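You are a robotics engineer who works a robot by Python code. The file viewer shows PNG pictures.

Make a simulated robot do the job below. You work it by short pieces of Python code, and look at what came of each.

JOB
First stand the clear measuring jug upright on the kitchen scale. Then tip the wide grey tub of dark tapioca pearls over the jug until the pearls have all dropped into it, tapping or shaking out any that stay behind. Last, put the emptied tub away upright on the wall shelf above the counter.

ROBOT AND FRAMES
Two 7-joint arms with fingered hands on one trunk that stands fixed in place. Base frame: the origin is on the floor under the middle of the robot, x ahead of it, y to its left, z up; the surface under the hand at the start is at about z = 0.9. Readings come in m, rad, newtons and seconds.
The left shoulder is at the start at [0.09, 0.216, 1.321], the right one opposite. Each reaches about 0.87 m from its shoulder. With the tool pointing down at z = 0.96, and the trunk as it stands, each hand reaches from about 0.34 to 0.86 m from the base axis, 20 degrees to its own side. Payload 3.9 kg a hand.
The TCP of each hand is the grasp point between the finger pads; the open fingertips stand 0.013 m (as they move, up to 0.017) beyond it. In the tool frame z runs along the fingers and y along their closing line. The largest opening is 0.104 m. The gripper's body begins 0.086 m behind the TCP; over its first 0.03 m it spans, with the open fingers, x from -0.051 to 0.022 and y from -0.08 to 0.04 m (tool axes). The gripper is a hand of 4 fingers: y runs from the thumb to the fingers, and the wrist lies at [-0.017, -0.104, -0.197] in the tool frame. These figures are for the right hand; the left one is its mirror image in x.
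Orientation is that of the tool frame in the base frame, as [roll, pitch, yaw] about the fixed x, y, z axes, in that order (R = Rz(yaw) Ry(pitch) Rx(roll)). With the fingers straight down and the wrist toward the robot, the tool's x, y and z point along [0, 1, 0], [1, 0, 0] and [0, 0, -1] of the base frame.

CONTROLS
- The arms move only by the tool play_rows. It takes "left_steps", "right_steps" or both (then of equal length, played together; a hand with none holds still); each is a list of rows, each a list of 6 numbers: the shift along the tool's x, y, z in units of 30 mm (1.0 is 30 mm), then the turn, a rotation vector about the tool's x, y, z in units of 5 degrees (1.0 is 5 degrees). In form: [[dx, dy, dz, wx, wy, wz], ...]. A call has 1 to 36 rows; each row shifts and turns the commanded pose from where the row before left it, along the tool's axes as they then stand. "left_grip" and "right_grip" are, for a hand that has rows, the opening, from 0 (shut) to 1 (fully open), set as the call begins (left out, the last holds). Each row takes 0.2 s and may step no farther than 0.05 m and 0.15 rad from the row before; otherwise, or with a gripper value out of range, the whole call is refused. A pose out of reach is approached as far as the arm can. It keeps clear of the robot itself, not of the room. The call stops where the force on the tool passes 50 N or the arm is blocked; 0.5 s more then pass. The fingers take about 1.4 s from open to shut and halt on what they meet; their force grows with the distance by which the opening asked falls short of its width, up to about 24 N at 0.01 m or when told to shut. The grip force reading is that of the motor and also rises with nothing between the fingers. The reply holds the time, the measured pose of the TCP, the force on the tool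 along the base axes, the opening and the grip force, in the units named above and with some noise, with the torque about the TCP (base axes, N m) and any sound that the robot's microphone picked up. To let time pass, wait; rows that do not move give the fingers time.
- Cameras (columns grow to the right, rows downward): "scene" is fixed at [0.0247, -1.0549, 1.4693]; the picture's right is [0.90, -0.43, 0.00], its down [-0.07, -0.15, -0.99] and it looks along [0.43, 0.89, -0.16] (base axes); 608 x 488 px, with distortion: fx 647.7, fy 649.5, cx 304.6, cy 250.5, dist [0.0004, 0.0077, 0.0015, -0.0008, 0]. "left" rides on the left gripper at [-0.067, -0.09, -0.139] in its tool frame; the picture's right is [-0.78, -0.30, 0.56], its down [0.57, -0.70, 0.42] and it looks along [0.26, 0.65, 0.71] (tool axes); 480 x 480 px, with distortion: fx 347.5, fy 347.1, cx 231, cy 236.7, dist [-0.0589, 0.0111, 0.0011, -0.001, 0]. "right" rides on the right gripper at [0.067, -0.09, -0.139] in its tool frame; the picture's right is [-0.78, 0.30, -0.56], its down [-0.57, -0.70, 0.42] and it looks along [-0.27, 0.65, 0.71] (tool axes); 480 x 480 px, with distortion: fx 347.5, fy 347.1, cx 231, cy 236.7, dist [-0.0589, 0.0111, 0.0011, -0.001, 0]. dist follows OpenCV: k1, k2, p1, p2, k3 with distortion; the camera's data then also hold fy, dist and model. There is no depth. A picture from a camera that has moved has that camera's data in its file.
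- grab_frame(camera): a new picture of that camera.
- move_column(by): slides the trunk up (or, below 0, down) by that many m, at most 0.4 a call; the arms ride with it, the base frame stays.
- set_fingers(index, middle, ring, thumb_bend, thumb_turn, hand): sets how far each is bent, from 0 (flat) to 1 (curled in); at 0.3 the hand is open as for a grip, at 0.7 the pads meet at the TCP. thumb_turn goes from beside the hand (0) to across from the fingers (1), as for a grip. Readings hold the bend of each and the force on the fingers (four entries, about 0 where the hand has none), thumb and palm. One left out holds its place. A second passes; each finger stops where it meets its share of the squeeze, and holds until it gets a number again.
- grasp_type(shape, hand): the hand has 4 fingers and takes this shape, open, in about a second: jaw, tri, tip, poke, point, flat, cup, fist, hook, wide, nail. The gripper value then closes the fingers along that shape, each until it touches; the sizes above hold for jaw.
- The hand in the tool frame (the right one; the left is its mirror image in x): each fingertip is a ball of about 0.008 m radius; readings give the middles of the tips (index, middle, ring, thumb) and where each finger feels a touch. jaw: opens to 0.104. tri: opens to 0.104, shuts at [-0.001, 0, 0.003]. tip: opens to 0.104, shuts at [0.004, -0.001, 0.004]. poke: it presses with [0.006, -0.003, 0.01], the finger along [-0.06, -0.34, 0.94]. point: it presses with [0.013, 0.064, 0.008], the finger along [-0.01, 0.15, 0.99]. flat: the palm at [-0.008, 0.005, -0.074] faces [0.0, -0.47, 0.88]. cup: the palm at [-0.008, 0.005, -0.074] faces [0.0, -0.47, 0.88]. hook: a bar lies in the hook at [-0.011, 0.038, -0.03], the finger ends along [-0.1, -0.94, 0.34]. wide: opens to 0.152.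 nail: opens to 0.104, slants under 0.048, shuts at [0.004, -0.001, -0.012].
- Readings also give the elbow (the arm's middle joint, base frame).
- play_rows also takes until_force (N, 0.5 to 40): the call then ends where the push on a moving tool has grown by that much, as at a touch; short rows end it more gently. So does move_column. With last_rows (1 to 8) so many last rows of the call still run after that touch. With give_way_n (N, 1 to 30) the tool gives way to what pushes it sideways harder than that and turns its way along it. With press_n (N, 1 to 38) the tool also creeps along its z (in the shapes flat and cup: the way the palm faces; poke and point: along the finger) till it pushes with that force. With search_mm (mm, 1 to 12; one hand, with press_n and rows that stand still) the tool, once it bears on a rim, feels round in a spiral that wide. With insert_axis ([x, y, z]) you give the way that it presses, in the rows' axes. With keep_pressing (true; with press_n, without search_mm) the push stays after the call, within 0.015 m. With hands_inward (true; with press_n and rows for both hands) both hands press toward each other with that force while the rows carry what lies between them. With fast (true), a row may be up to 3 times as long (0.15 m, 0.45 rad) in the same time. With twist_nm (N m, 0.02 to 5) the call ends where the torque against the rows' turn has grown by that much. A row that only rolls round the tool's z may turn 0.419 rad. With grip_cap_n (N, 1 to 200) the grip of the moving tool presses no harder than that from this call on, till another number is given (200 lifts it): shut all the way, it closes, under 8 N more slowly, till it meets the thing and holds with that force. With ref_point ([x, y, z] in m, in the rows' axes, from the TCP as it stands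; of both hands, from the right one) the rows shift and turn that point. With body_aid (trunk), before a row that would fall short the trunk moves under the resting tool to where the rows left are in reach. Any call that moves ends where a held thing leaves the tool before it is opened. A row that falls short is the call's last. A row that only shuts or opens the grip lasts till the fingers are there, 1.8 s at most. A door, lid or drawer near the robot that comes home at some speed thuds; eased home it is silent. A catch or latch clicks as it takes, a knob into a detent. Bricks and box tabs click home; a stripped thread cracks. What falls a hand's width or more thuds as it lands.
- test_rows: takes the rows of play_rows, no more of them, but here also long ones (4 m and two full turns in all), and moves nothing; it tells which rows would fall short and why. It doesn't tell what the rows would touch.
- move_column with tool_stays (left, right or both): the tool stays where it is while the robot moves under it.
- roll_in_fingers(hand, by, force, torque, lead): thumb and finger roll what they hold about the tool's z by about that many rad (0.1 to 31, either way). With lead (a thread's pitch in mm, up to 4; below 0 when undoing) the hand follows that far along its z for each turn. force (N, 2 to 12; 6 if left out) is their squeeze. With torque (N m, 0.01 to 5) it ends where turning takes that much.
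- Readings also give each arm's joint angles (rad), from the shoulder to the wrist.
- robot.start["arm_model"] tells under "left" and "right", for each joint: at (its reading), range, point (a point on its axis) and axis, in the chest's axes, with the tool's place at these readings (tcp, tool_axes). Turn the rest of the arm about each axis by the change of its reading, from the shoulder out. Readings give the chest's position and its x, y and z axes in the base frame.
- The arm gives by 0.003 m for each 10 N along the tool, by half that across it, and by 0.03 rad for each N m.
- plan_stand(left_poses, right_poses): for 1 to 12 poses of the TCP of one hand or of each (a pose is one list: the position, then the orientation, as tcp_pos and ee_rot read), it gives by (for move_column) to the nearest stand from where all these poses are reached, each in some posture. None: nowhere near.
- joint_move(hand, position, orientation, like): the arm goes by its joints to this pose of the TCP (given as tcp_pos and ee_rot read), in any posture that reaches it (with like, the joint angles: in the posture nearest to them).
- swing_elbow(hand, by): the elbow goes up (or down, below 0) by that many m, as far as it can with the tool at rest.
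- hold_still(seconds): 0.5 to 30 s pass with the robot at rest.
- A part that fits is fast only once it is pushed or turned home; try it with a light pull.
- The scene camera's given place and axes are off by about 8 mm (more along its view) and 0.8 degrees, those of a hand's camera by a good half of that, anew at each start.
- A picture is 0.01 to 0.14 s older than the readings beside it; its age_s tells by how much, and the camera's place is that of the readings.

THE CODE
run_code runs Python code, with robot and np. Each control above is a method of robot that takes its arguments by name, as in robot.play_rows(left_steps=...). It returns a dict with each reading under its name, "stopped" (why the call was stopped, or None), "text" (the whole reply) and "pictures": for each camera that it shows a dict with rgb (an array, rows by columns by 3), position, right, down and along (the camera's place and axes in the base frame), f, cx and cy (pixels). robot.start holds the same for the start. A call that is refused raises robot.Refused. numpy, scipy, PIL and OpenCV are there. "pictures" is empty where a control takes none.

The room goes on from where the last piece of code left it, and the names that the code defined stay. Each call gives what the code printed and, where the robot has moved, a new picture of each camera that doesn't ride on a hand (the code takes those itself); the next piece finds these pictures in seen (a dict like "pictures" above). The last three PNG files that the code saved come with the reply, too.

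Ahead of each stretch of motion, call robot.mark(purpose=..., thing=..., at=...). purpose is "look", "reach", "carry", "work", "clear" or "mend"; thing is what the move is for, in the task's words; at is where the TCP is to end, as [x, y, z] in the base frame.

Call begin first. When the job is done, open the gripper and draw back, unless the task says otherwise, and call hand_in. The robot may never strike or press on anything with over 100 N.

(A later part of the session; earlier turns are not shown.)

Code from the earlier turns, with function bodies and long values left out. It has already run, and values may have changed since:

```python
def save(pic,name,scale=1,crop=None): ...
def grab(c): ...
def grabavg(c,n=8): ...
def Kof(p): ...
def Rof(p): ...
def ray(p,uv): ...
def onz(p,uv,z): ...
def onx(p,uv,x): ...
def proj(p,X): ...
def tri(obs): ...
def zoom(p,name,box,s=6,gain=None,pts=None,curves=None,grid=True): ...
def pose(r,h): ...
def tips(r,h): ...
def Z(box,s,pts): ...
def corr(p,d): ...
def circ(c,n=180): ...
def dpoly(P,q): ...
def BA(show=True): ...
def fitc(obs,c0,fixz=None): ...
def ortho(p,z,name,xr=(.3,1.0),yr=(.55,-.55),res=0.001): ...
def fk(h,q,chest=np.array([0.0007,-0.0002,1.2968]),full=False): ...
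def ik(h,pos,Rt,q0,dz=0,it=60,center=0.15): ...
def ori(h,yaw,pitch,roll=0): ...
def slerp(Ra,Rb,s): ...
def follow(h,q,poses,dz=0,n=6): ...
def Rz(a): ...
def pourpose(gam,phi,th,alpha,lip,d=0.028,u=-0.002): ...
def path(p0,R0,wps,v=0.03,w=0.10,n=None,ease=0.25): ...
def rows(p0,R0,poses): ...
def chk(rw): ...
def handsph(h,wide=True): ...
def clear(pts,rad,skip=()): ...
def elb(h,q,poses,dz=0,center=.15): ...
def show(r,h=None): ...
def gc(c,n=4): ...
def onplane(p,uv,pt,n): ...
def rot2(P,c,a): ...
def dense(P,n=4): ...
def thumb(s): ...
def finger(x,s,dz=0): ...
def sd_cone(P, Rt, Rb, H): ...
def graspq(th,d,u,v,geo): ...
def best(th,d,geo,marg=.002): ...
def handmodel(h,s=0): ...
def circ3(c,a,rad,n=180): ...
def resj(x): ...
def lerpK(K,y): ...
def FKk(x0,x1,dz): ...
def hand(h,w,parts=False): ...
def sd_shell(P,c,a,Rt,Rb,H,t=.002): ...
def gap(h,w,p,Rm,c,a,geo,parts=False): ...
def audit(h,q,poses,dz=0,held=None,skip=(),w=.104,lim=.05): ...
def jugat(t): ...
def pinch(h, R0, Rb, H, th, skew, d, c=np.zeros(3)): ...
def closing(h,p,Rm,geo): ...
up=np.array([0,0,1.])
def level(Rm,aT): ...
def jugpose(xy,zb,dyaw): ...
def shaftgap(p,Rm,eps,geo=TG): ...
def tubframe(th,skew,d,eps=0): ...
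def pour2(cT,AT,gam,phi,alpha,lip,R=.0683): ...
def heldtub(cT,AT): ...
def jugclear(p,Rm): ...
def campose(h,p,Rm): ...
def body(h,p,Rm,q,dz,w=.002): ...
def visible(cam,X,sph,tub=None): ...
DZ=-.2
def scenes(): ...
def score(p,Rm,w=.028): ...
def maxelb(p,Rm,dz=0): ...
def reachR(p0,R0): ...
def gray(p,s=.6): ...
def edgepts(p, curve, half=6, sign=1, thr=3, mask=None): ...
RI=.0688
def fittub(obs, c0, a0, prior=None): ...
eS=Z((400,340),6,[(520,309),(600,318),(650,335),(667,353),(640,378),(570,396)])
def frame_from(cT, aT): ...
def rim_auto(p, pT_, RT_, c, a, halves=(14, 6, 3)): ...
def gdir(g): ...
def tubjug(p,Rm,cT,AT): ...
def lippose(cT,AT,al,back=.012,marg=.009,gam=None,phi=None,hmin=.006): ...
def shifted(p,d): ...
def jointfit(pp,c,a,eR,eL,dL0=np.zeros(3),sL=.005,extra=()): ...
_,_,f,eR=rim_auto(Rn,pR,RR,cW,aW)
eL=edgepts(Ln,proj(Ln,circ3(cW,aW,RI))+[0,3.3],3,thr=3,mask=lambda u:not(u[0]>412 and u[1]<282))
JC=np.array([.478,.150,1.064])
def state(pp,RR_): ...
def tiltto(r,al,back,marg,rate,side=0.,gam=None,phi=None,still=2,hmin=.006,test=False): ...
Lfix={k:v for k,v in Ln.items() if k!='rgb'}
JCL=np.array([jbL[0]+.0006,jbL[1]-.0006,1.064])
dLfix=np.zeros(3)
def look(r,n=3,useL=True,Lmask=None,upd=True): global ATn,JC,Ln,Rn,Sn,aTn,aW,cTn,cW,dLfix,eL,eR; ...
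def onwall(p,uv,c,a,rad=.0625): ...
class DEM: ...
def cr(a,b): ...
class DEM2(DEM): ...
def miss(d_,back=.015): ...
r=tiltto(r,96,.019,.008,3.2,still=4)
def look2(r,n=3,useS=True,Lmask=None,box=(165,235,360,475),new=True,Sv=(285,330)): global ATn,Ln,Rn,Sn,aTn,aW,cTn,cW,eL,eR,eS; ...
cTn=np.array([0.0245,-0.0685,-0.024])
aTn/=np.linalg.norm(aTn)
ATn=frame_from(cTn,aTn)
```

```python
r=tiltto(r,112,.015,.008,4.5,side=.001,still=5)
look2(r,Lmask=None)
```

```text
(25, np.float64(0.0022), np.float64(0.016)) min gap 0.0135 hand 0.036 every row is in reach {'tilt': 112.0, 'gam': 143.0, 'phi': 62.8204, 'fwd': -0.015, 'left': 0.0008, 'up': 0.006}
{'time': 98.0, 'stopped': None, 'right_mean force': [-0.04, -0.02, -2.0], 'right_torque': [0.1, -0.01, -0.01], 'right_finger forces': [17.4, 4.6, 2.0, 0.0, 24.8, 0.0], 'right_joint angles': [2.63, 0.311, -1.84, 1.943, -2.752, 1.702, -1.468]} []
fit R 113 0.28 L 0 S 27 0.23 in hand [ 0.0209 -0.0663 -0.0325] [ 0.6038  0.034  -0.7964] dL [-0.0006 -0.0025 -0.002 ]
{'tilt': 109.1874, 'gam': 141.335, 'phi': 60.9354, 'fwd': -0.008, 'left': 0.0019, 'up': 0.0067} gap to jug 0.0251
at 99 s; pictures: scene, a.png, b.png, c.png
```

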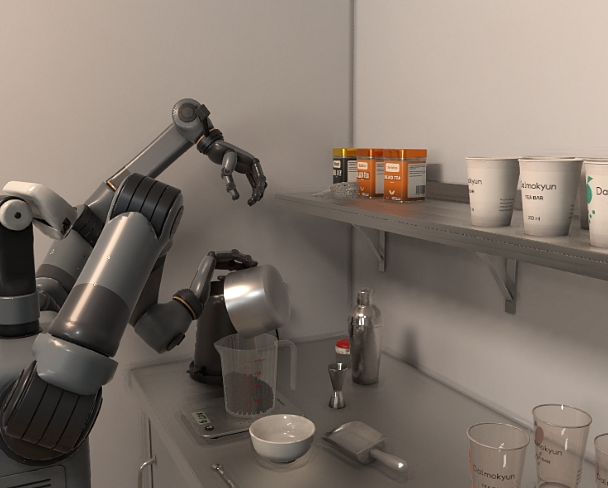

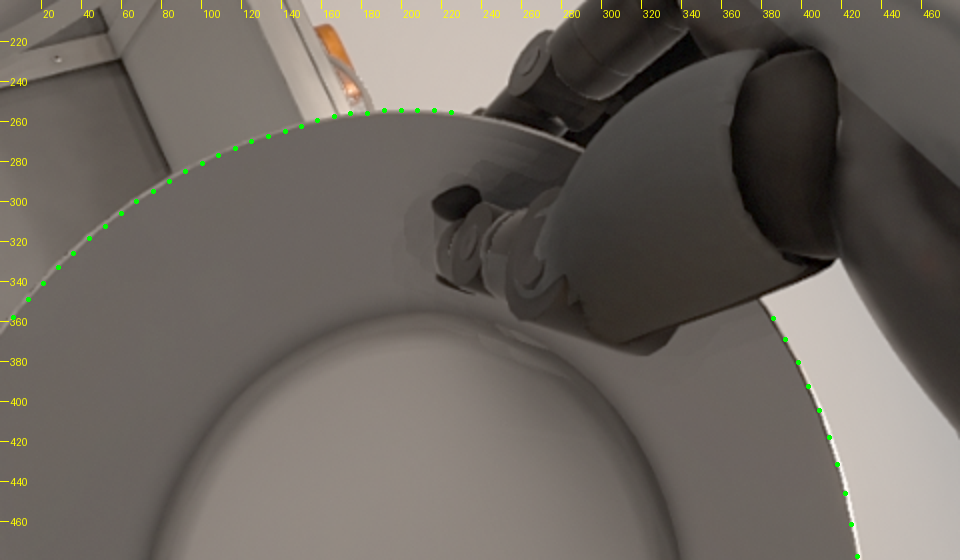

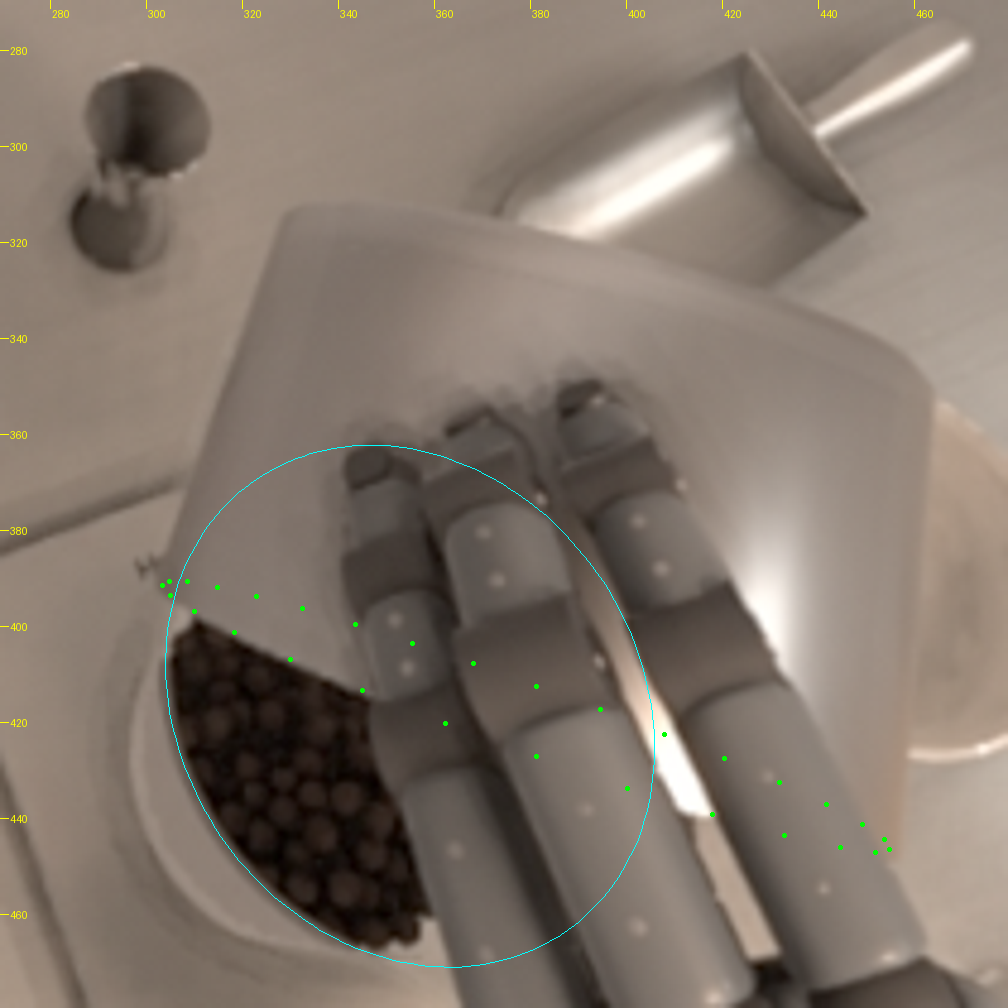

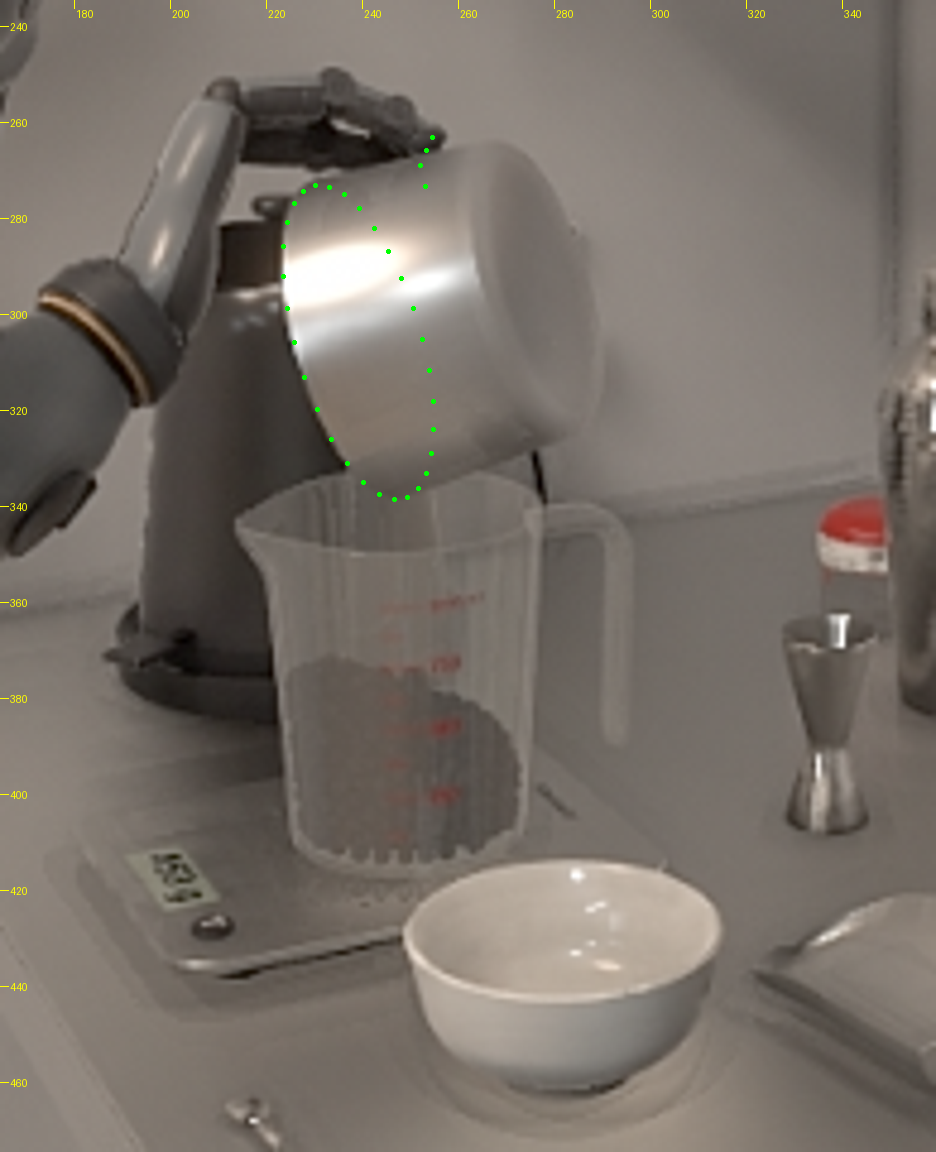

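```python
for al,ph,g in ((120,None,141),(126,None,141),(130,None,141),(130,55,141),(135,55,138)):
    _=tiltto(r,al,.012,.008,8,gam=g,phi=ph,test=True)
import cv2
from PIL import Image
def disp(n=12,name='d.png'):
    S=gc('scene',n); im=S['rgb'].astype(np.float32)
    src=np.float32([[190.5,412.5],[202.5,409.5],[210.5,421],[198,424.5]])
    # unrotate: the display is read from the robot's side
    dst=np.float32([[60,260],[60,60],[560,60],[560,260]])
    M=cv2.getPerspectiveTransform(src,dst); w=cv2.warpPerspective(im,M,(620,320),flags=cv2.INTER_CUBIC)
    g=w.mean(2); g=np.clip((g-g.min())/(g.max()-g.min()),0,1)*255
    Image.fromarray(g.astype(np.uint8)).save(name); return S
_=disp()
```

```text
(9, np.float64(0.0041), np.float64(0.033)) min gap 0.0245 hand 0.028 every row is in reach {'tilt': 120.0, 'gam': 141.0, 'phi': 60.712, 'fwd': -0.012, 'left': -0.0003, 'up': 0.006}
(13, np.float64(0.004), np.float64(0.03)) min gap 0.0238 hand 0.026 right hand would fall short: row 6, 7, 8, 9, 10 (row 6: the arm would meet the robot's body; short by 0.003 m and 0.035 rad; another posture of the arm reaches the last pose; with body_aid the robot looks for a place from which the rows are in reach) {'tilt': 126.0, 'gam': 141.0, 'phi': 60.9703, 'fwd': -0.012, 'left': 0.0, 'up': 0.006}
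(16, np.float64(0.0038), np.float64(0.029)) min gap 0.0232 hand 0.025 right hand would fall short: row 7, 8, 9, 10, 11, 12, 13 (row 7: the arm would meet the robot's body; short by 0.003 m and 0.035 rad; another posture of the arm reaches the last pose; with body_aid the robot looks for a place from which the rows are in reach) {'tilt': 130.0, 'gam': 141.0, 'phi': 61.0334, 'fwd': -0.012, 'left': 0.0001, 'up': 0.006}
(16, np.float64(0.0037), np.float64(0.03)) min gap 0.0232 hand 0.027 right hand would fall short: row 9, 10, 11, 12, 13 (row 9: the arm would meet the robot's body; short by 0.004 m and 0.035 rad; another posture of the arm reaches the last pose; with body_aid the robot looks for a place from which the rows are in reach) {'tilt': 130.0, 'gam': 141.0, 'phi': 55.098, 'fwd': -0.012, 'left': 0.0001, 'up': 0.006}
(19, np.float64(0.0036), np.float64(0.03)) min gap 0.0225 hand 0.026 right hand would fall short: row 9, 10, 11, 12, 13, 14, 15 (row 9: the arm would meet the robot's body; short by 0.003 m and 0.035 rad; another posture of the arm reaches the last pose; with body_aid the robot looks for a place from which the rows are in reach) {'tilt': 135.0, 'gam': 138.0, 'phi': 54.765, 'fwd': -0.012, 'left': -0.0003, 'up': 0.006}
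at 99 s; pictures: scene, d.png
```

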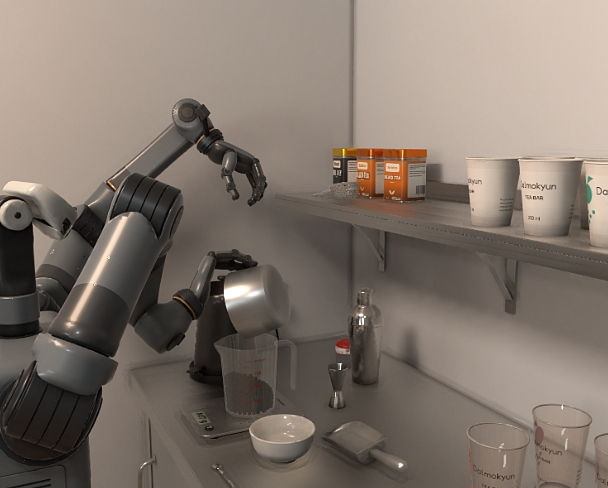

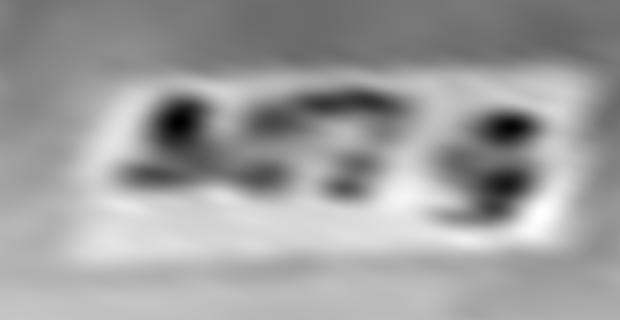

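```python
import re,io,contextlib
pp,RR_=pose(r,'right'); s0=state(pp,RR_)
def reach(gam,phi,al=150,n=24,back=.012):
    ps=[];als=[]
    for i in range(1,n+1):
        t=i/n; k=min(1,t*2.5)
        a_=s0['tilt']+(al-s0['tilt'])*t; als.append(a_)
        ps.append(pour2(cTn,ATn,s0['gam']+(gam-s0['gam'])*k,s0['phi']+(phi-s0['phi'])*k,a_,JC-back*gdir(gam)+[0,0,.008],RI))
    t=robot.test_rows(right_steps=rows(pp,RR_,ps))['text'].split('\n')[0]
    m=re.search(r'\(row (\d+): ([^;]*)',t)
    i=int(m.group(1))-2 if m else n-1
    return (round(als[max(i,0)]),round(jugclear(*ps[max(i,0)]),3),m.group(2)[-18:] if m else 'ok')
for g in (120,130,141,152):
    for ph in (35,45,55,65):
        print(g,ph,reach(g,ph))
```

```text
120 35 (121, np.float64(0.044), "t the robot's body")
120 45 (116, np.float64(0.037), "t the robot's body")
120 55 (114, np.float64(0.035), "t the robot's body")
120 65 (116, np.float64(0.034), "t the robot's body")
130 35 (118, np.float64(0.037), "t the robot's body")
130 45 (119, np.float64(0.036), "t the robot's body")
130 55 (116, np.float64(0.033), "t the robot's body")
130 65 (114, np.float64(0.031), "t the robot's body")
141 35 (126, np.float64(0.037), "t the robot's body")
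141 45 (128, np.float64(0.033), "t the robot's body")
141 55 (121, np.float64(0.03), "t the robot's body")
141 65 (118, np.float64(0.028), "t the robot's body")
152 35 (135, np.float64(0.031), "t the robot's body")
152 45 (133, np.float64(0.028), "t the robot's body")
152 55 (124, np.float64(0.026), "t the robot's body")
152 65 (119, np.float64(0.025), "t the robot's body")
at 99 s; pictures: scene
```

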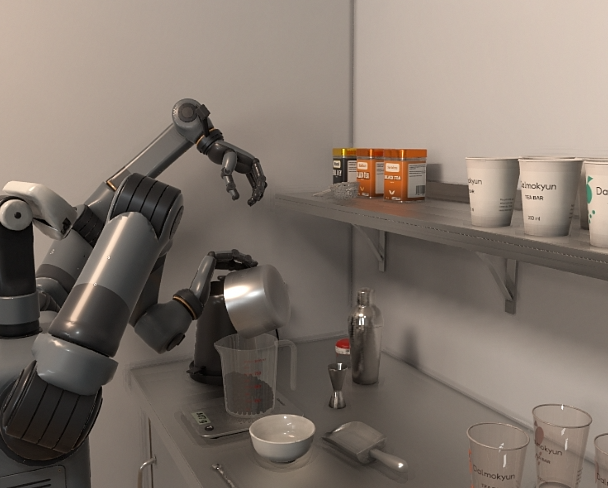

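```python
def tiltposes(p0,R0,al,gam,phi,back,h,n,side=0.):
    s0=state(p0,R0); ps=[]
    w=np.minimum(1,np.minimum(np.arange(n)+.5,n-np.arange(n)-.5)/1.5); u=np.cumsum(w)/w.sum()
    for t in u:
        g=s0['gam']+(gam-s0['gam'])*t
        lip=JC+gdir(g)*(s0['fwd']+(-back-s0['fwd'])*t)+gdir(g+90)*(s0['left']+(side-s0['left'])*t)+[0,0,s0['up']+(h-s0['up'])*t]
        ps.append(pour2(cTn,ATn,g,s0['phi']+(phi-s0['phi'])*t,s0['tilt']+(al-s0['tilt'])*t,lip,RI))
    return ps
ps=tiltposes(pp,RR_,125,149,46,.012,.008,9)
pe,Re=ps[-1]
sh=[(pe+gdir(149)*d,Re) for d in (-.018,.014,-.018,.014,-.018,.014,-.018,0)]
q=np.array(r['right_joint angles'])
print(robot.test_rows(right_steps=rows(pp,RR_,ps+sh))['text'])
print('gap',[round(tubjug(p,R,cTn,ATn),3) for p,R in ps+sh]); print('hand',[round(float(jugclear(p,R)),3) for p,R in ps+sh])
print(audit('right',q,ps+sh,DZ,skip=('tub',)))
```

```text
every row is in reach
right fingertips at the last pose, as now bent (base frame): [[0.482, 0.21, 1.187], [0.48, 0.2, 1.201], [0.475, 0.186, 1.213], [0.481, 0.195, 1.185]]
gap [0.025, 0.025, 0.025, 0.025, 0.026, 0.026, 0.025, 0.026, 0.026, 0.022, 0.025, 0.022, 0.025, 0.022, 0.025, 0.022, 0.026]
hand [0.035, 0.034, 0.033, 0.032, 0.032, 0.031, 0.031, 0.03, 0.03, 0.013, 0.044, 0.013, 0.044, 0.013, 0.044, 0.013, 0.03]
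ik err 0.000 margin 0.09 {('hand', 'jug'): (0.025, 9), ('hand', 'spout'): (0.013, 15)}
[ 2.7712  0.2329 -1.9032  1.9556 -2.7375  1.5318 -1.6457]
at 99 s; pictures: scene
```

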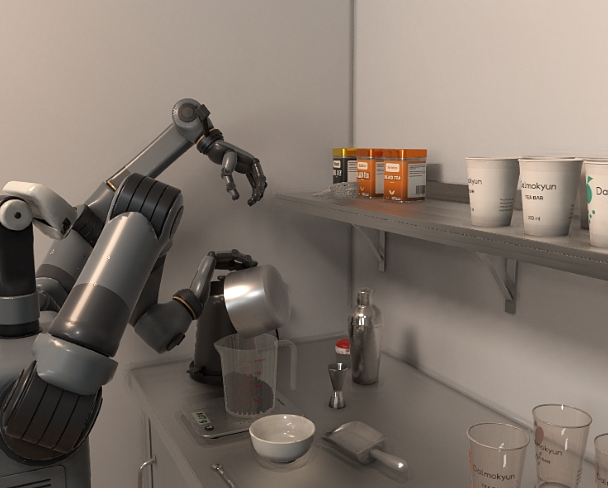

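```python
S109=Sn
ps=tiltposes(pp,RR_,125,149,46,.012,.009,10)
rw=rows(pp,RR_,ps)+[[0]*6]*3
print(chk(rw),robot.test_rows(right_steps=rw)['text'].split('\n')[0])
robot.mark(purpose='work',thing='last tapioca pearls from the grey tub into the jug',at=[float(v) for v in ps[-1][0]])
r=robot.play_rows(right_steps=rw)
print({k:r[k] for k in ('time','stopped','right_mean force','right_torque','right_finger forces','right_joint angles') if k in r},[l for l in r['text'].split('\n') if 'sound' in l or 'heard' in l or 'short' in l])
look2(r,Lmask=None,box=(145,235,340,475),Sv=(295,328))
```

```text
(13, np.float64(0.0045), np.float64(0.043)) every row is in reach
{'time': 101.4, 'stopped': None, 'right_mean force': [0.07, -0.1, -1.98], 'right_torque': [0.13, 0.01, -0.03], 'right_finger forces': [19.2, 3.5, 1.4, 0.1, 25.2, 0.1], 'right_joint angles': [2.735, 0.241, -1.888, 1.962, -2.77, 1.555, -1.665]} []
fit R 114 0.26 L 0 S 22 0.17 in hand [ 0.0207 -0.0658 -0.0344] [ 0.5945  0.048  -0.8026] dL [-0.0006 -0.0025 -0.002 ]
{'tilt': 124.0875, 'gam': 148.9521, 'phi': 45.3742, 'fwd': -0.0086, 'left': 0.0, 'up': 0.008} gap to jug 0.0256
at 101 s; pictures: scene, a.png, b.png, c.png
```

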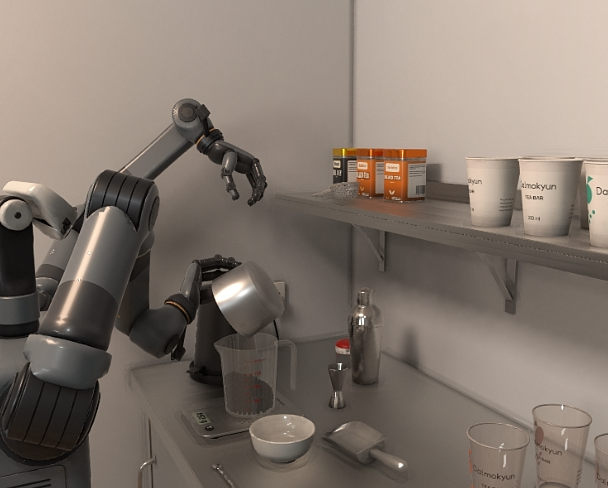

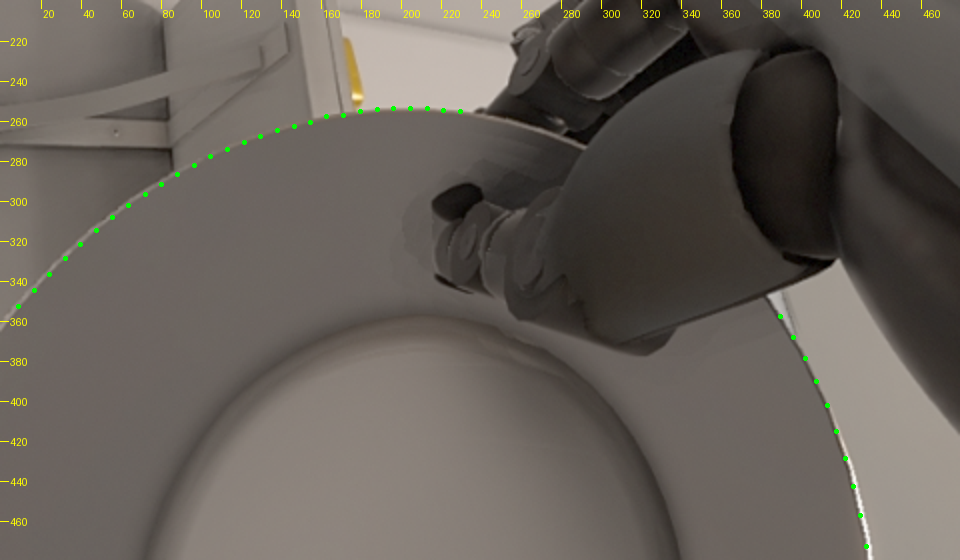

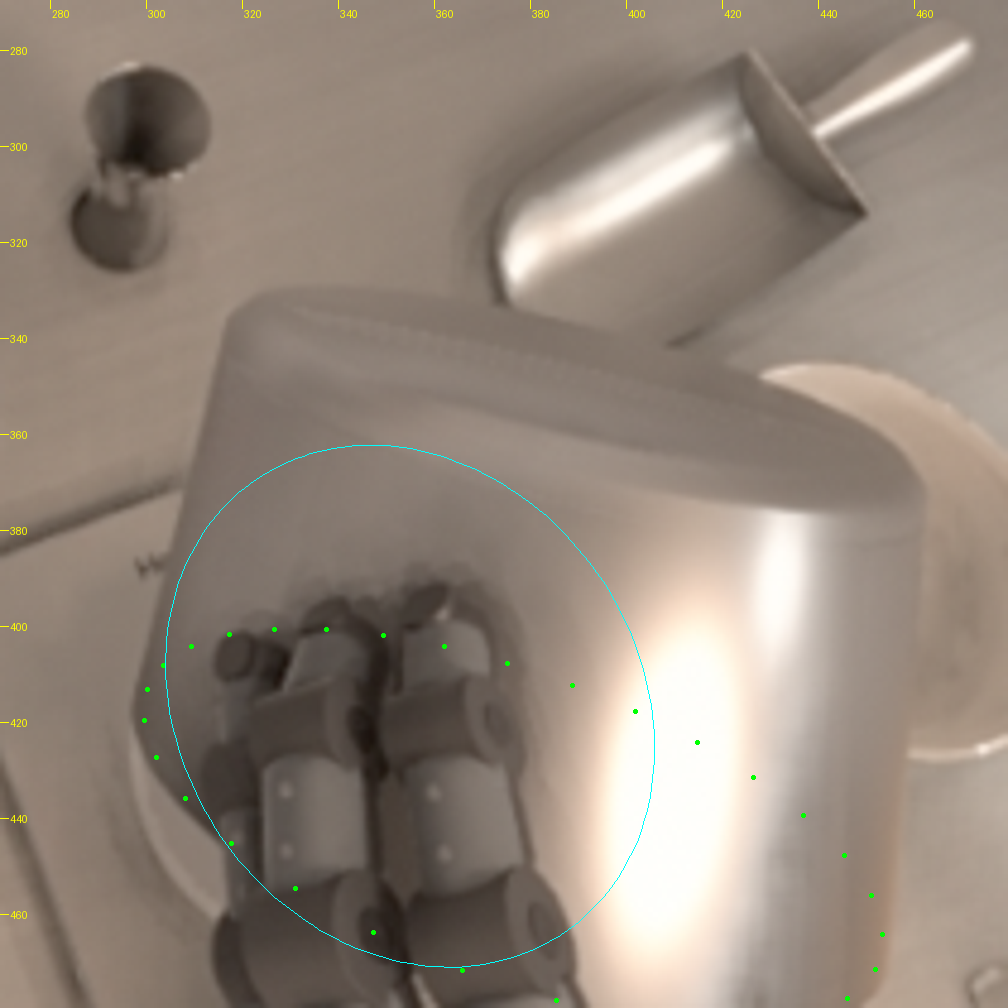

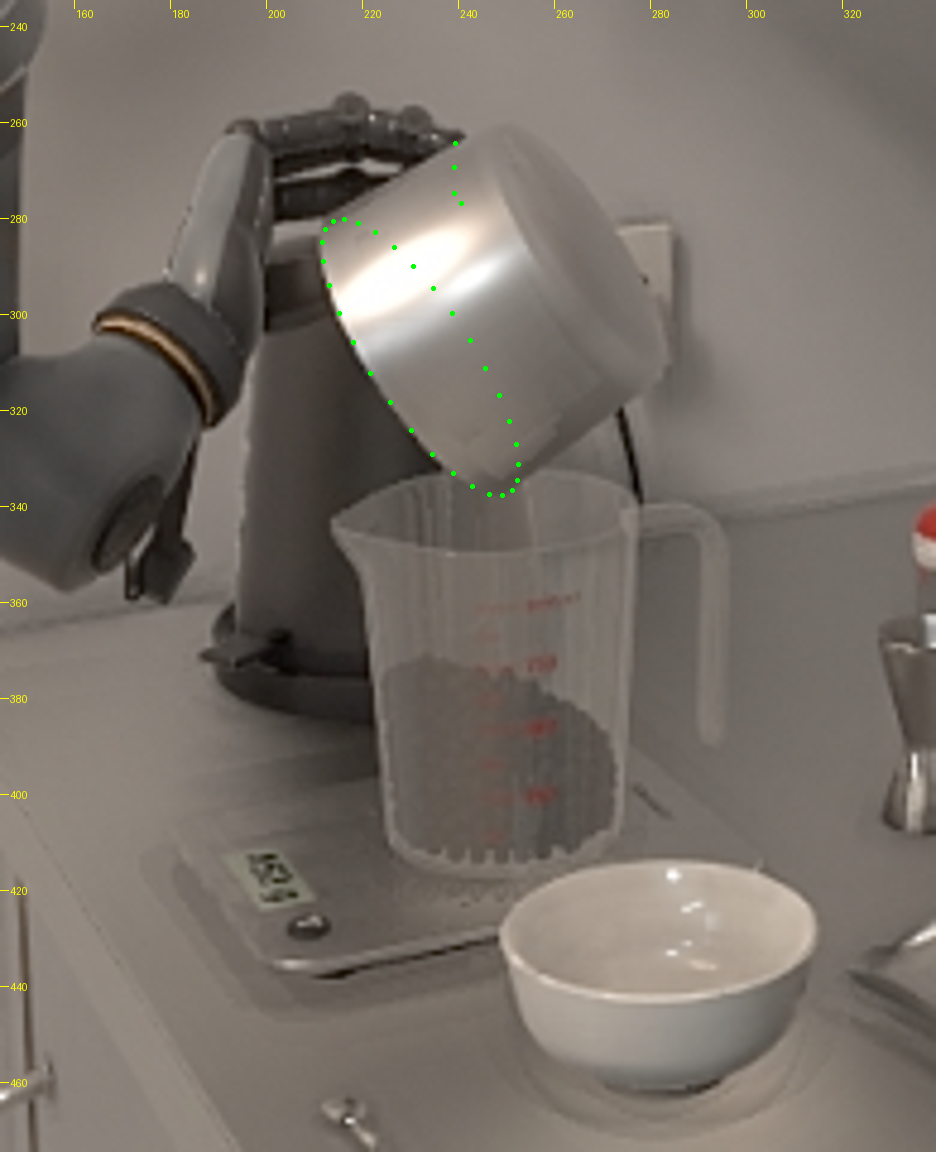

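```python
S124=gc('scene',10)
pp,RR_=pose(r,'right'); s0=state(pp,RR_); g=s0['gam']
ax=gdir(g)*np.cos(np.radians(12))-up*np.sin(np.radians(12))
sh=[(pp+ax*d+[0,0,.002],RR_) for d in (-.012,.02,-.012,.02,-.012,.02,-.012,0)]
print('gap',[round(tubjug(p,R,cTn,ATn),3) for p,R in sh]); print('hand',[round(float(jugclear(p,R)),3) for p,R in sh])
rw=rows(pp,RR_,sh)+[[0]*6]*4
t=robot.test_rows(right_steps=rw)['text'].split('\n')[0]; print(t)
if 'every row' in t:
    robot.mark(purpose='work',thing='shake the last tapioca pearls out of the grey tub into the jug',at=[float(v) for v in sh[-1][0]])
    r=robot.play_rows(right_steps=rw,fast=True)
    print({k:r[k] for k in ('time','stopped','right_mean force','right_torque','right_finger forces','right_joint angles') if k in r},[l for l in r['text'].split('\n') if 'sound' in l or 'heard' in l or 'short' in l])
    look2(r,Lmask=None,box=(145,235,340,475),Sv=(295,328))
```

```text
gap [0.028, 0.022, 0.028, 0.022, 0.028, 0.022, 0.028, 0.027]
hand [0.019, 0.05, 0.019, 0.05, 0.019, 0.05, 0.019, 0.03]
every row is in reach
{'time': 104.0, 'stopped': None, 'right_mean force': [-0.11, 0.15, -1.46], 'right_torque': [0.11, 0.03, -0.03], 'right_finger forces': [18.9, 4.0, 1.4, 0.0, 25.3, 0.1], 'right_joint angles': [2.738, 0.246, -1.888, 1.963, -2.768, 1.552, -1.667]} []
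fit R 115 0.2 L 0 S 22 0.16 in hand [ 0.0217 -0.0636 -0.0377] [ 0.595   0.1    -0.7975] dL [-0.0006 -0.0025 -0.002 ]
{'tilt': 121.9412, 'gam': 146.4552, 'phi': 45.8748, 'fwd': -0.0026, 'left': 0.0014, 'up': 0.0088} gap to jug 0.0256
at 104 s; pictures: scene, a.png, b.png, c.png
```

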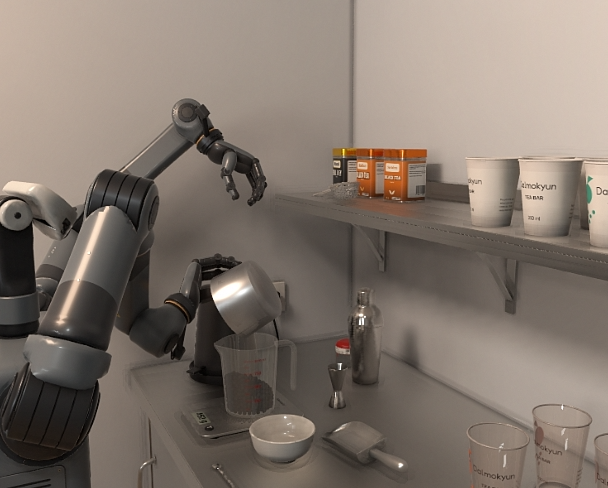

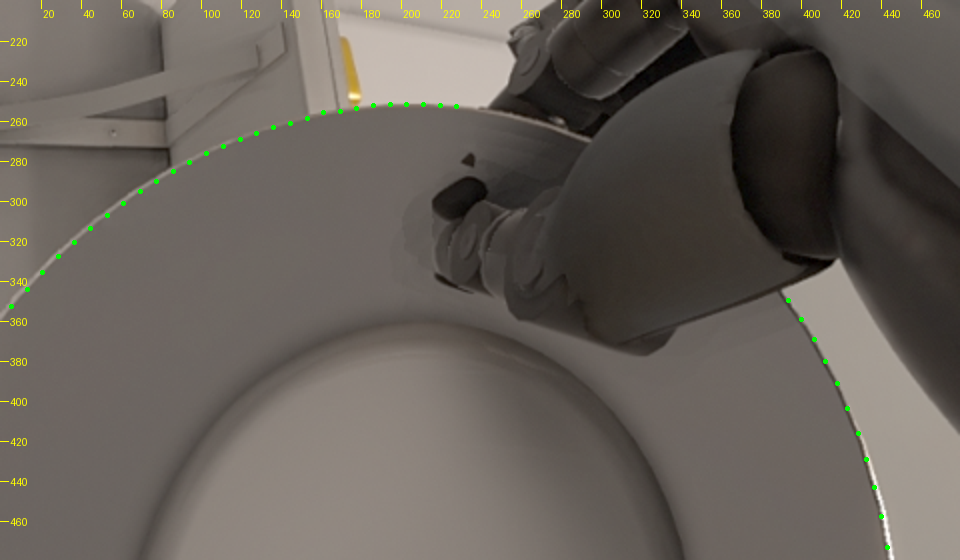

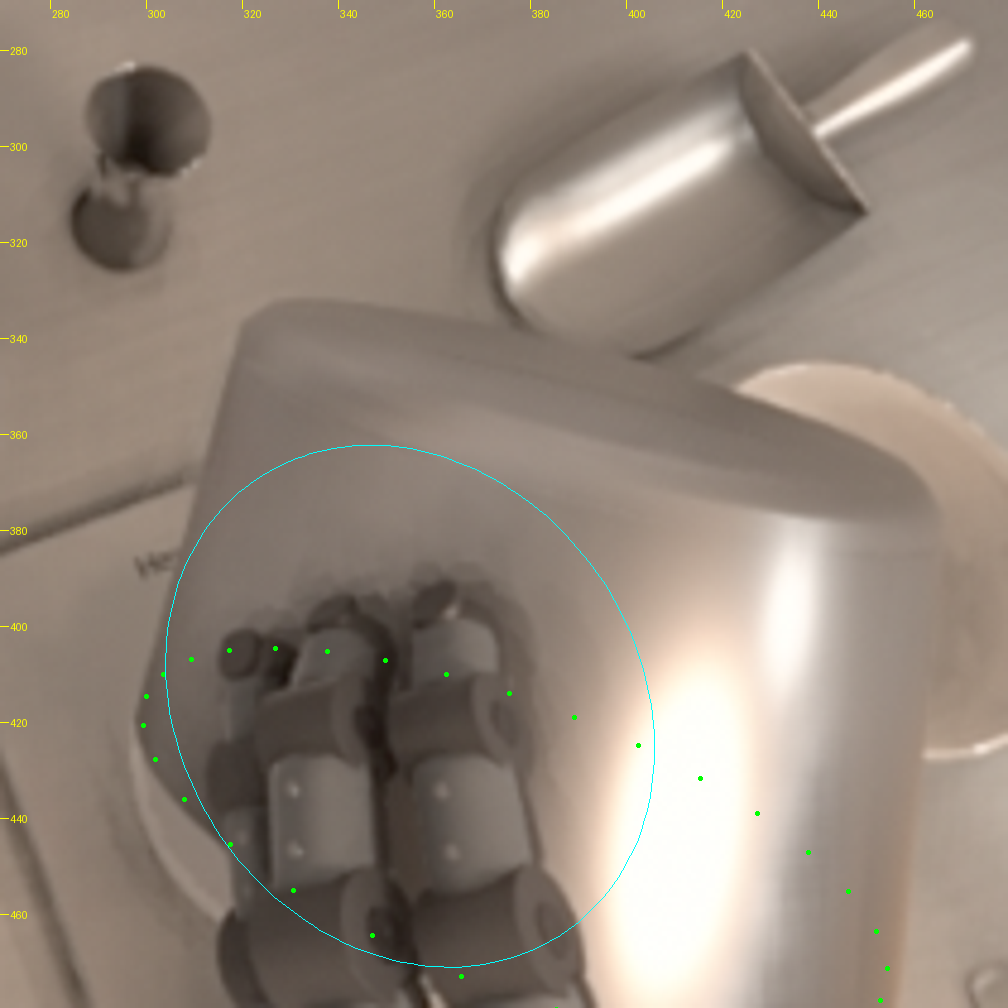

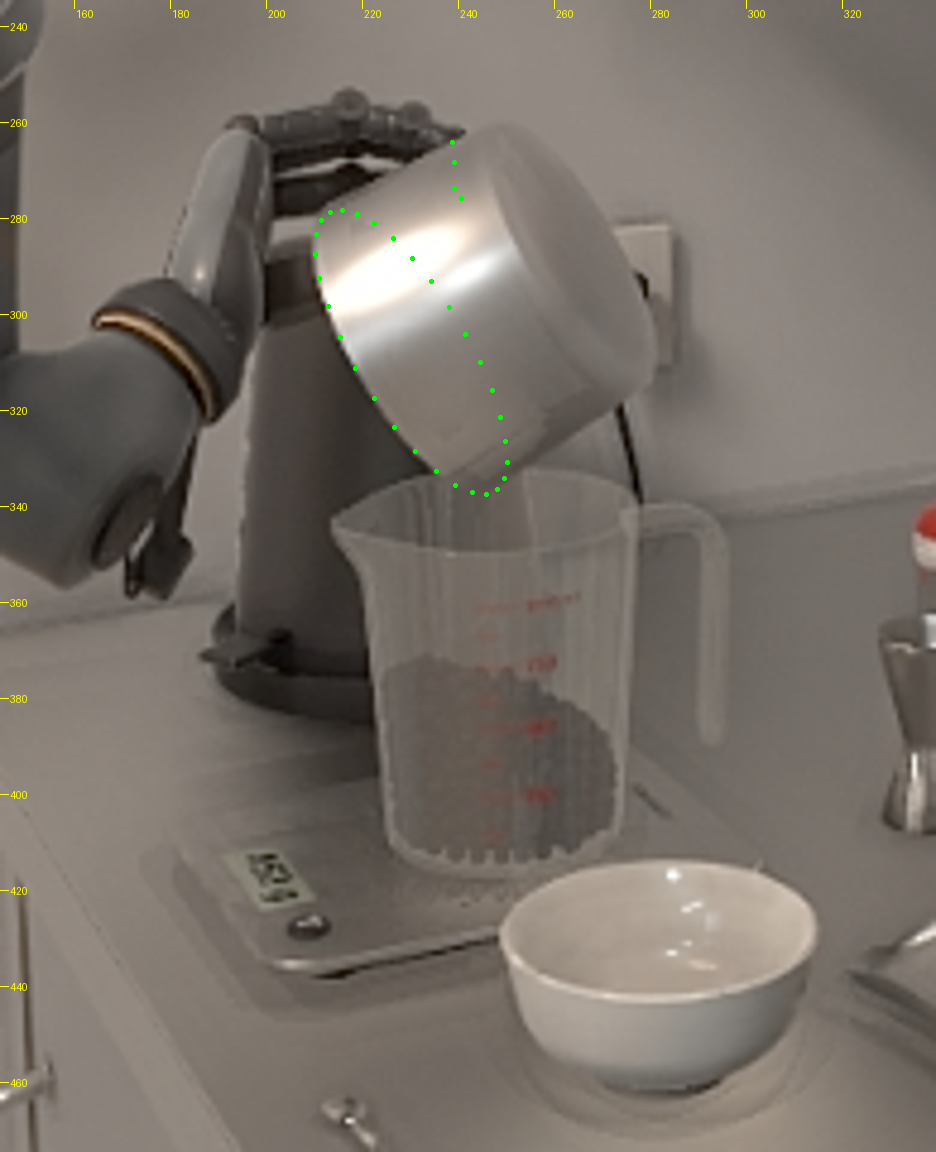

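```python
print(Lfix)
pp,RR_=pose(r,'right'); q=np.array(r['right_joint angles'])
# interior sample points in the tub frame (rim centre origin, z up, x toward the pinch)
IP=[]
for d in np.linspace(.005,.078,9):
    for an in np.radians(np.arange(0,360,10)): IP.append([(.0645-d*.06)*np.cos(an),(.0645-d*.06)*np.sin(an),-d])
for rr in (0.005,.015,.025,.035,.045,.055):
    for an in np.linspace(0,2*np.pi,int(6+rr*600),endpoint=False): IP.append([rr*np.cos(an),rr*np.sin(an),-.078])
IP=np.array(IP)
def seenmask(cam,p,Rm,sph=None):
    c=p+Rm@cTn; A=Rm@ATn; W=c+IP@A.T; e=(np.array(cam['position'])-c)@A
    t=-IP[:,2]/(e[2]-IP[:,2]); hit=IP+(e-IP)*t[:,None]
    ok=(e[2]>0)&(np.linalg.norm(hit[:,:2],axis=1)<.068)
    uv=proj(cam,W); ok&=(uv>2).all(1)&(uv<478).all(1)&(((W-cam['position'])@cam['along'])>0)
    if sph is not None: ok&=visible(cam,W,sph)
    return ok
camR=dict(Rn); camR.update({k:campose('right',pp,RR_)[k] for k in ('position','right','down','along')})
mR=seenmask(camR,pp,RR_); print('right cam sees',mR.mean())
for al in (70,60,50,40,30,20):
  for gam,phi in ((143,50),(143,65),(135,75)):
    p,Rm,h=lippose(cTn,ATn,al,.01,.03,gam,phi)
    qq=ik('right',p,Rm,q,DZ,it=60,center=.03)[0]
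    m=seenmask(Ln,p,Rm,body('right',p,Rm,qq,DZ)); print(al,gam,phi,round(h,3),p.round(3),'left %.2f union %.2f'%(m.mean(),(m|mR).mean()))
```

```text
{'position': array([0.4519, 0.2908, 1.5076]), 'right': array([-0.323 , -0.9455, -0.0422]), 'down': array([-0.7559,  0.2845, -0.5897]), 'along': array([ 0.5695, -0.1585, -0.8065]), 'f': 347.5, 'cx': 231.0, 'cy': 236.7, 'fy': 347.1, 'dist': array([-0.0589,  0.0111,  0.0011, -0.001 ,  0.    ]), 'model': 'radial', 'age_s': 0.041}
right cam sees 0.5149572649572649
70 143 50 0.048 [0.57  0.132 1.213] left 0.27 union 0.69
70 143 65 0.048 [0.564 0.118 1.222] left 0.29 union 0.76
70 135 75 0.048 [0.552 0.097 1.226] left 0.36 union 0.82
60 143 50 0.061 [0.583 0.122 1.211] left 0.41 union 0.77
60 143 65 0.061 [0.578 0.107 1.22 ] left 0.45 union 0.84
60 135 75 0.061 [0.565 0.084 1.223] left 0.51 union 0.88
50 143 50 0.077 [0.594 0.114 1.21 ] left 0.57 union 0.86
50 143 65 0.077 [0.59  0.098 1.217] left 0.62 union 0.91
50 135 75 0.077 [0.576 0.073 1.22 ] left 0.69 union 0.92
40 143 50 0.092 [0.602 0.108 1.206] left 0.78 union 0.94
40 143 65 0.092 [0.599 0.091 1.212] left 0.79 union 0.96
40 135 75 0.092 [0.584 0.065 1.214] left 0.85 union 0.96
30 143 50 0.1 [0.608 0.103 1.193] left 0.85 union 0.99
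30 143 65 0.1 [0.605 0.087 1.197] left 0.86 union 0.99
30 135 75 0.1 [0.59  0.059 1.199] left 0.85 union 0.99
20 143 50 0.1 [0.61  0.102 1.171] left 0.85 union 1.00
20 143 65 0.1 [0.608 0.084 1.174] left 0.84 union 0.99
20 135 75 0.1 [0.593 0.056 1.176] left 0.84 union 0.96
at 104 s; pictures: none, as the robot has not moved
```

```python
s0=state(pp,RR_); n=22
w=np.minimum(1,np.minimum(np.arange(n)+.5,n-np.arange(n)-.5)/2.5); u=np.cumsum(w)/w.sum(); ps=[]
for t in u:
    al=s0['tilt']+(28-s0['tilt'])*t; g=s0['gam']+(145-s0['gam'])*t; f=s0['phi']+(50-s0['phi'])*t
    h=s0['up']+(.112-s0['up'])*t**1.15; b=-s0['fwd']+(.008+s0['fwd'])*t
    ps.append(pour2(cTn,ATn,g,f,al,JC-b*gdir(g)+[0,0,h],RI))
print('gap',[round(tubjug(p,R,cTn,ATn),3) for p,R in ps]); print('hand',[round(float(jugclear(p,R)),3) for p,R in ps])
qe=audit('right',q,ps,DZ,held=heldtub(cTn,ATn),skip=('tub','jug'),w=.002)
pl,Rl=pose(r,'left'); BL=body('left',pl,Rl,np.array(r['left_joint angles']),DZ,.0285)
def lrgap(ps,q,dz,BL):
    out=[]
    for p,Rm in ps:
        q=ik('right',p,Rm,q,dz,it=22,center=.03)[0]; B=body('right',p,Rm,q,dz); H=p+heldtub(cTn,ATn)@Rm.T; B=np.vstack([B,np.c_[H,np.zeros(len(H))]])
        out.append(round(float((np.linalg.norm(B[:,None,:3]-BL[None,:,:3],axis=2)-B[:,None,3]-BL[None,:,3]).min()),3))
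    return out
print('left-right',lrgap(ps,q,DZ,BL))
m=seenmask(Ln,*ps[-1],body('right',*ps[-1],qe,DZ)); print('union',(m|mR).mean(),ps[-1][0])
rw=rows(pp,RR_,ps); print(chk(rw),robot.test_rows(right_steps=rw)['text'])
```

```text
gap [0.027, 0.029, 0.033, 0.037, 0.039, 0.04, 0.04, 0.041, 0.041, 0.042, 0.042, 0.041, 0.041, 0.04, 0.038, 0.036, 0.035, 0.035, 0.036, 0.038, 0.039, 0.04]
hand [0.03, 0.031, 0.034, 0.04, 0.048, 0.057, 0.067, 0.078, 0.089, 0.101, 0.112, 0.124, 0.135, 0.14, 0.14, 0.14, 0.14, 0.139, 0.138, 0.134, 0.132, 0.132]
ik err 0.000 margin 0.11 {('hand', 'spout'): (0.03, 0), ('held', 'jugh'): (0.046, 14), ('held', 'jugh2'): (0.041, 15), ('held', 'spout'): (0.043, 0)}
left-right [0.076, 0.078, 0.086, 0.097, 0.11, 0.114, 0.111, 0.108, 0.104, 0.104, 0.106, 0.108, 0.11, 0.114, 0.12, 0.127, 0.135, 0.143, 0.148, 0.147, 0.148, 0.148]
union 0.9914529914529915 [0.6083 0.1087 1.2004]
(22, np.float64(0.0119), np.float64(0.084)) every row is in reach
right fingertips at the last pose, as now bent (base frame): [[0.613, 0.117, 1.201], [0.618, 0.1, 1.196], [0.617, 0.082, 1.191], [0.603, 0.108, 1.194]]
at 104 s; pictures: scene
```

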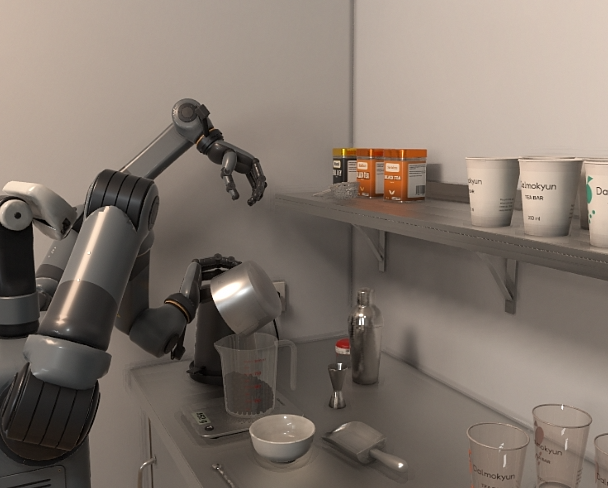

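```python
robot.mark(purpose='carry',thing='the emptied grey tub, back upright on its way to the wall shelf',at=[float(v) for v in ps[-1][0]])
r=robot.play_rows(right_steps=rw)
print({k:r[k] for k in ('time','stopped','right_tcp_pos','right_ft_force','right_torque','right_finger forces','right_joint angles') if k in r},[l for l in r['text'].split('\n') if 'sound' in l or 'heard' in l or 'short' in l])
Rn=gc('right',4);Ln=gc('left',6);Sn=gc('scene',6); Ln.update(Lfix)
pp,RR_=pose(r,'right'); rim=circ3(pp+RR_@cTn,RR_@aTn,RI)
zoom(Rn,'a.png',(0,100,480,480),2,0.6,pts=proj(Rn,rim[::6]))
zoom(Ln,'b.png',(200,200,480,480),3.6,0.65,pts=proj(shifted(Ln,dLfix),rim[::6]))
zoom(Sn,'c.png',(145,235,380,485),4.4,0.7,pts=proj(Sn,rim[::6]))
```

```text
{'time': 108.7, 'stopped': None, 'right_tcp_pos': [0.6084, 0.108, 1.2005], 'right_ft_force': [0.3, 0.0, -0.7], 'right_torque': [0.03, -0.05, -0.03], 'right_finger forces': [16.3, 5.5, 3.0, 0.1, 25.8, 0.0], 'right_joint angles': [2.265, 0.881, -1.658, 1.552, -1.777, 0.791, -1.756]} []
at 109 s; pictures: scene, a.png, b.png, c.png
```

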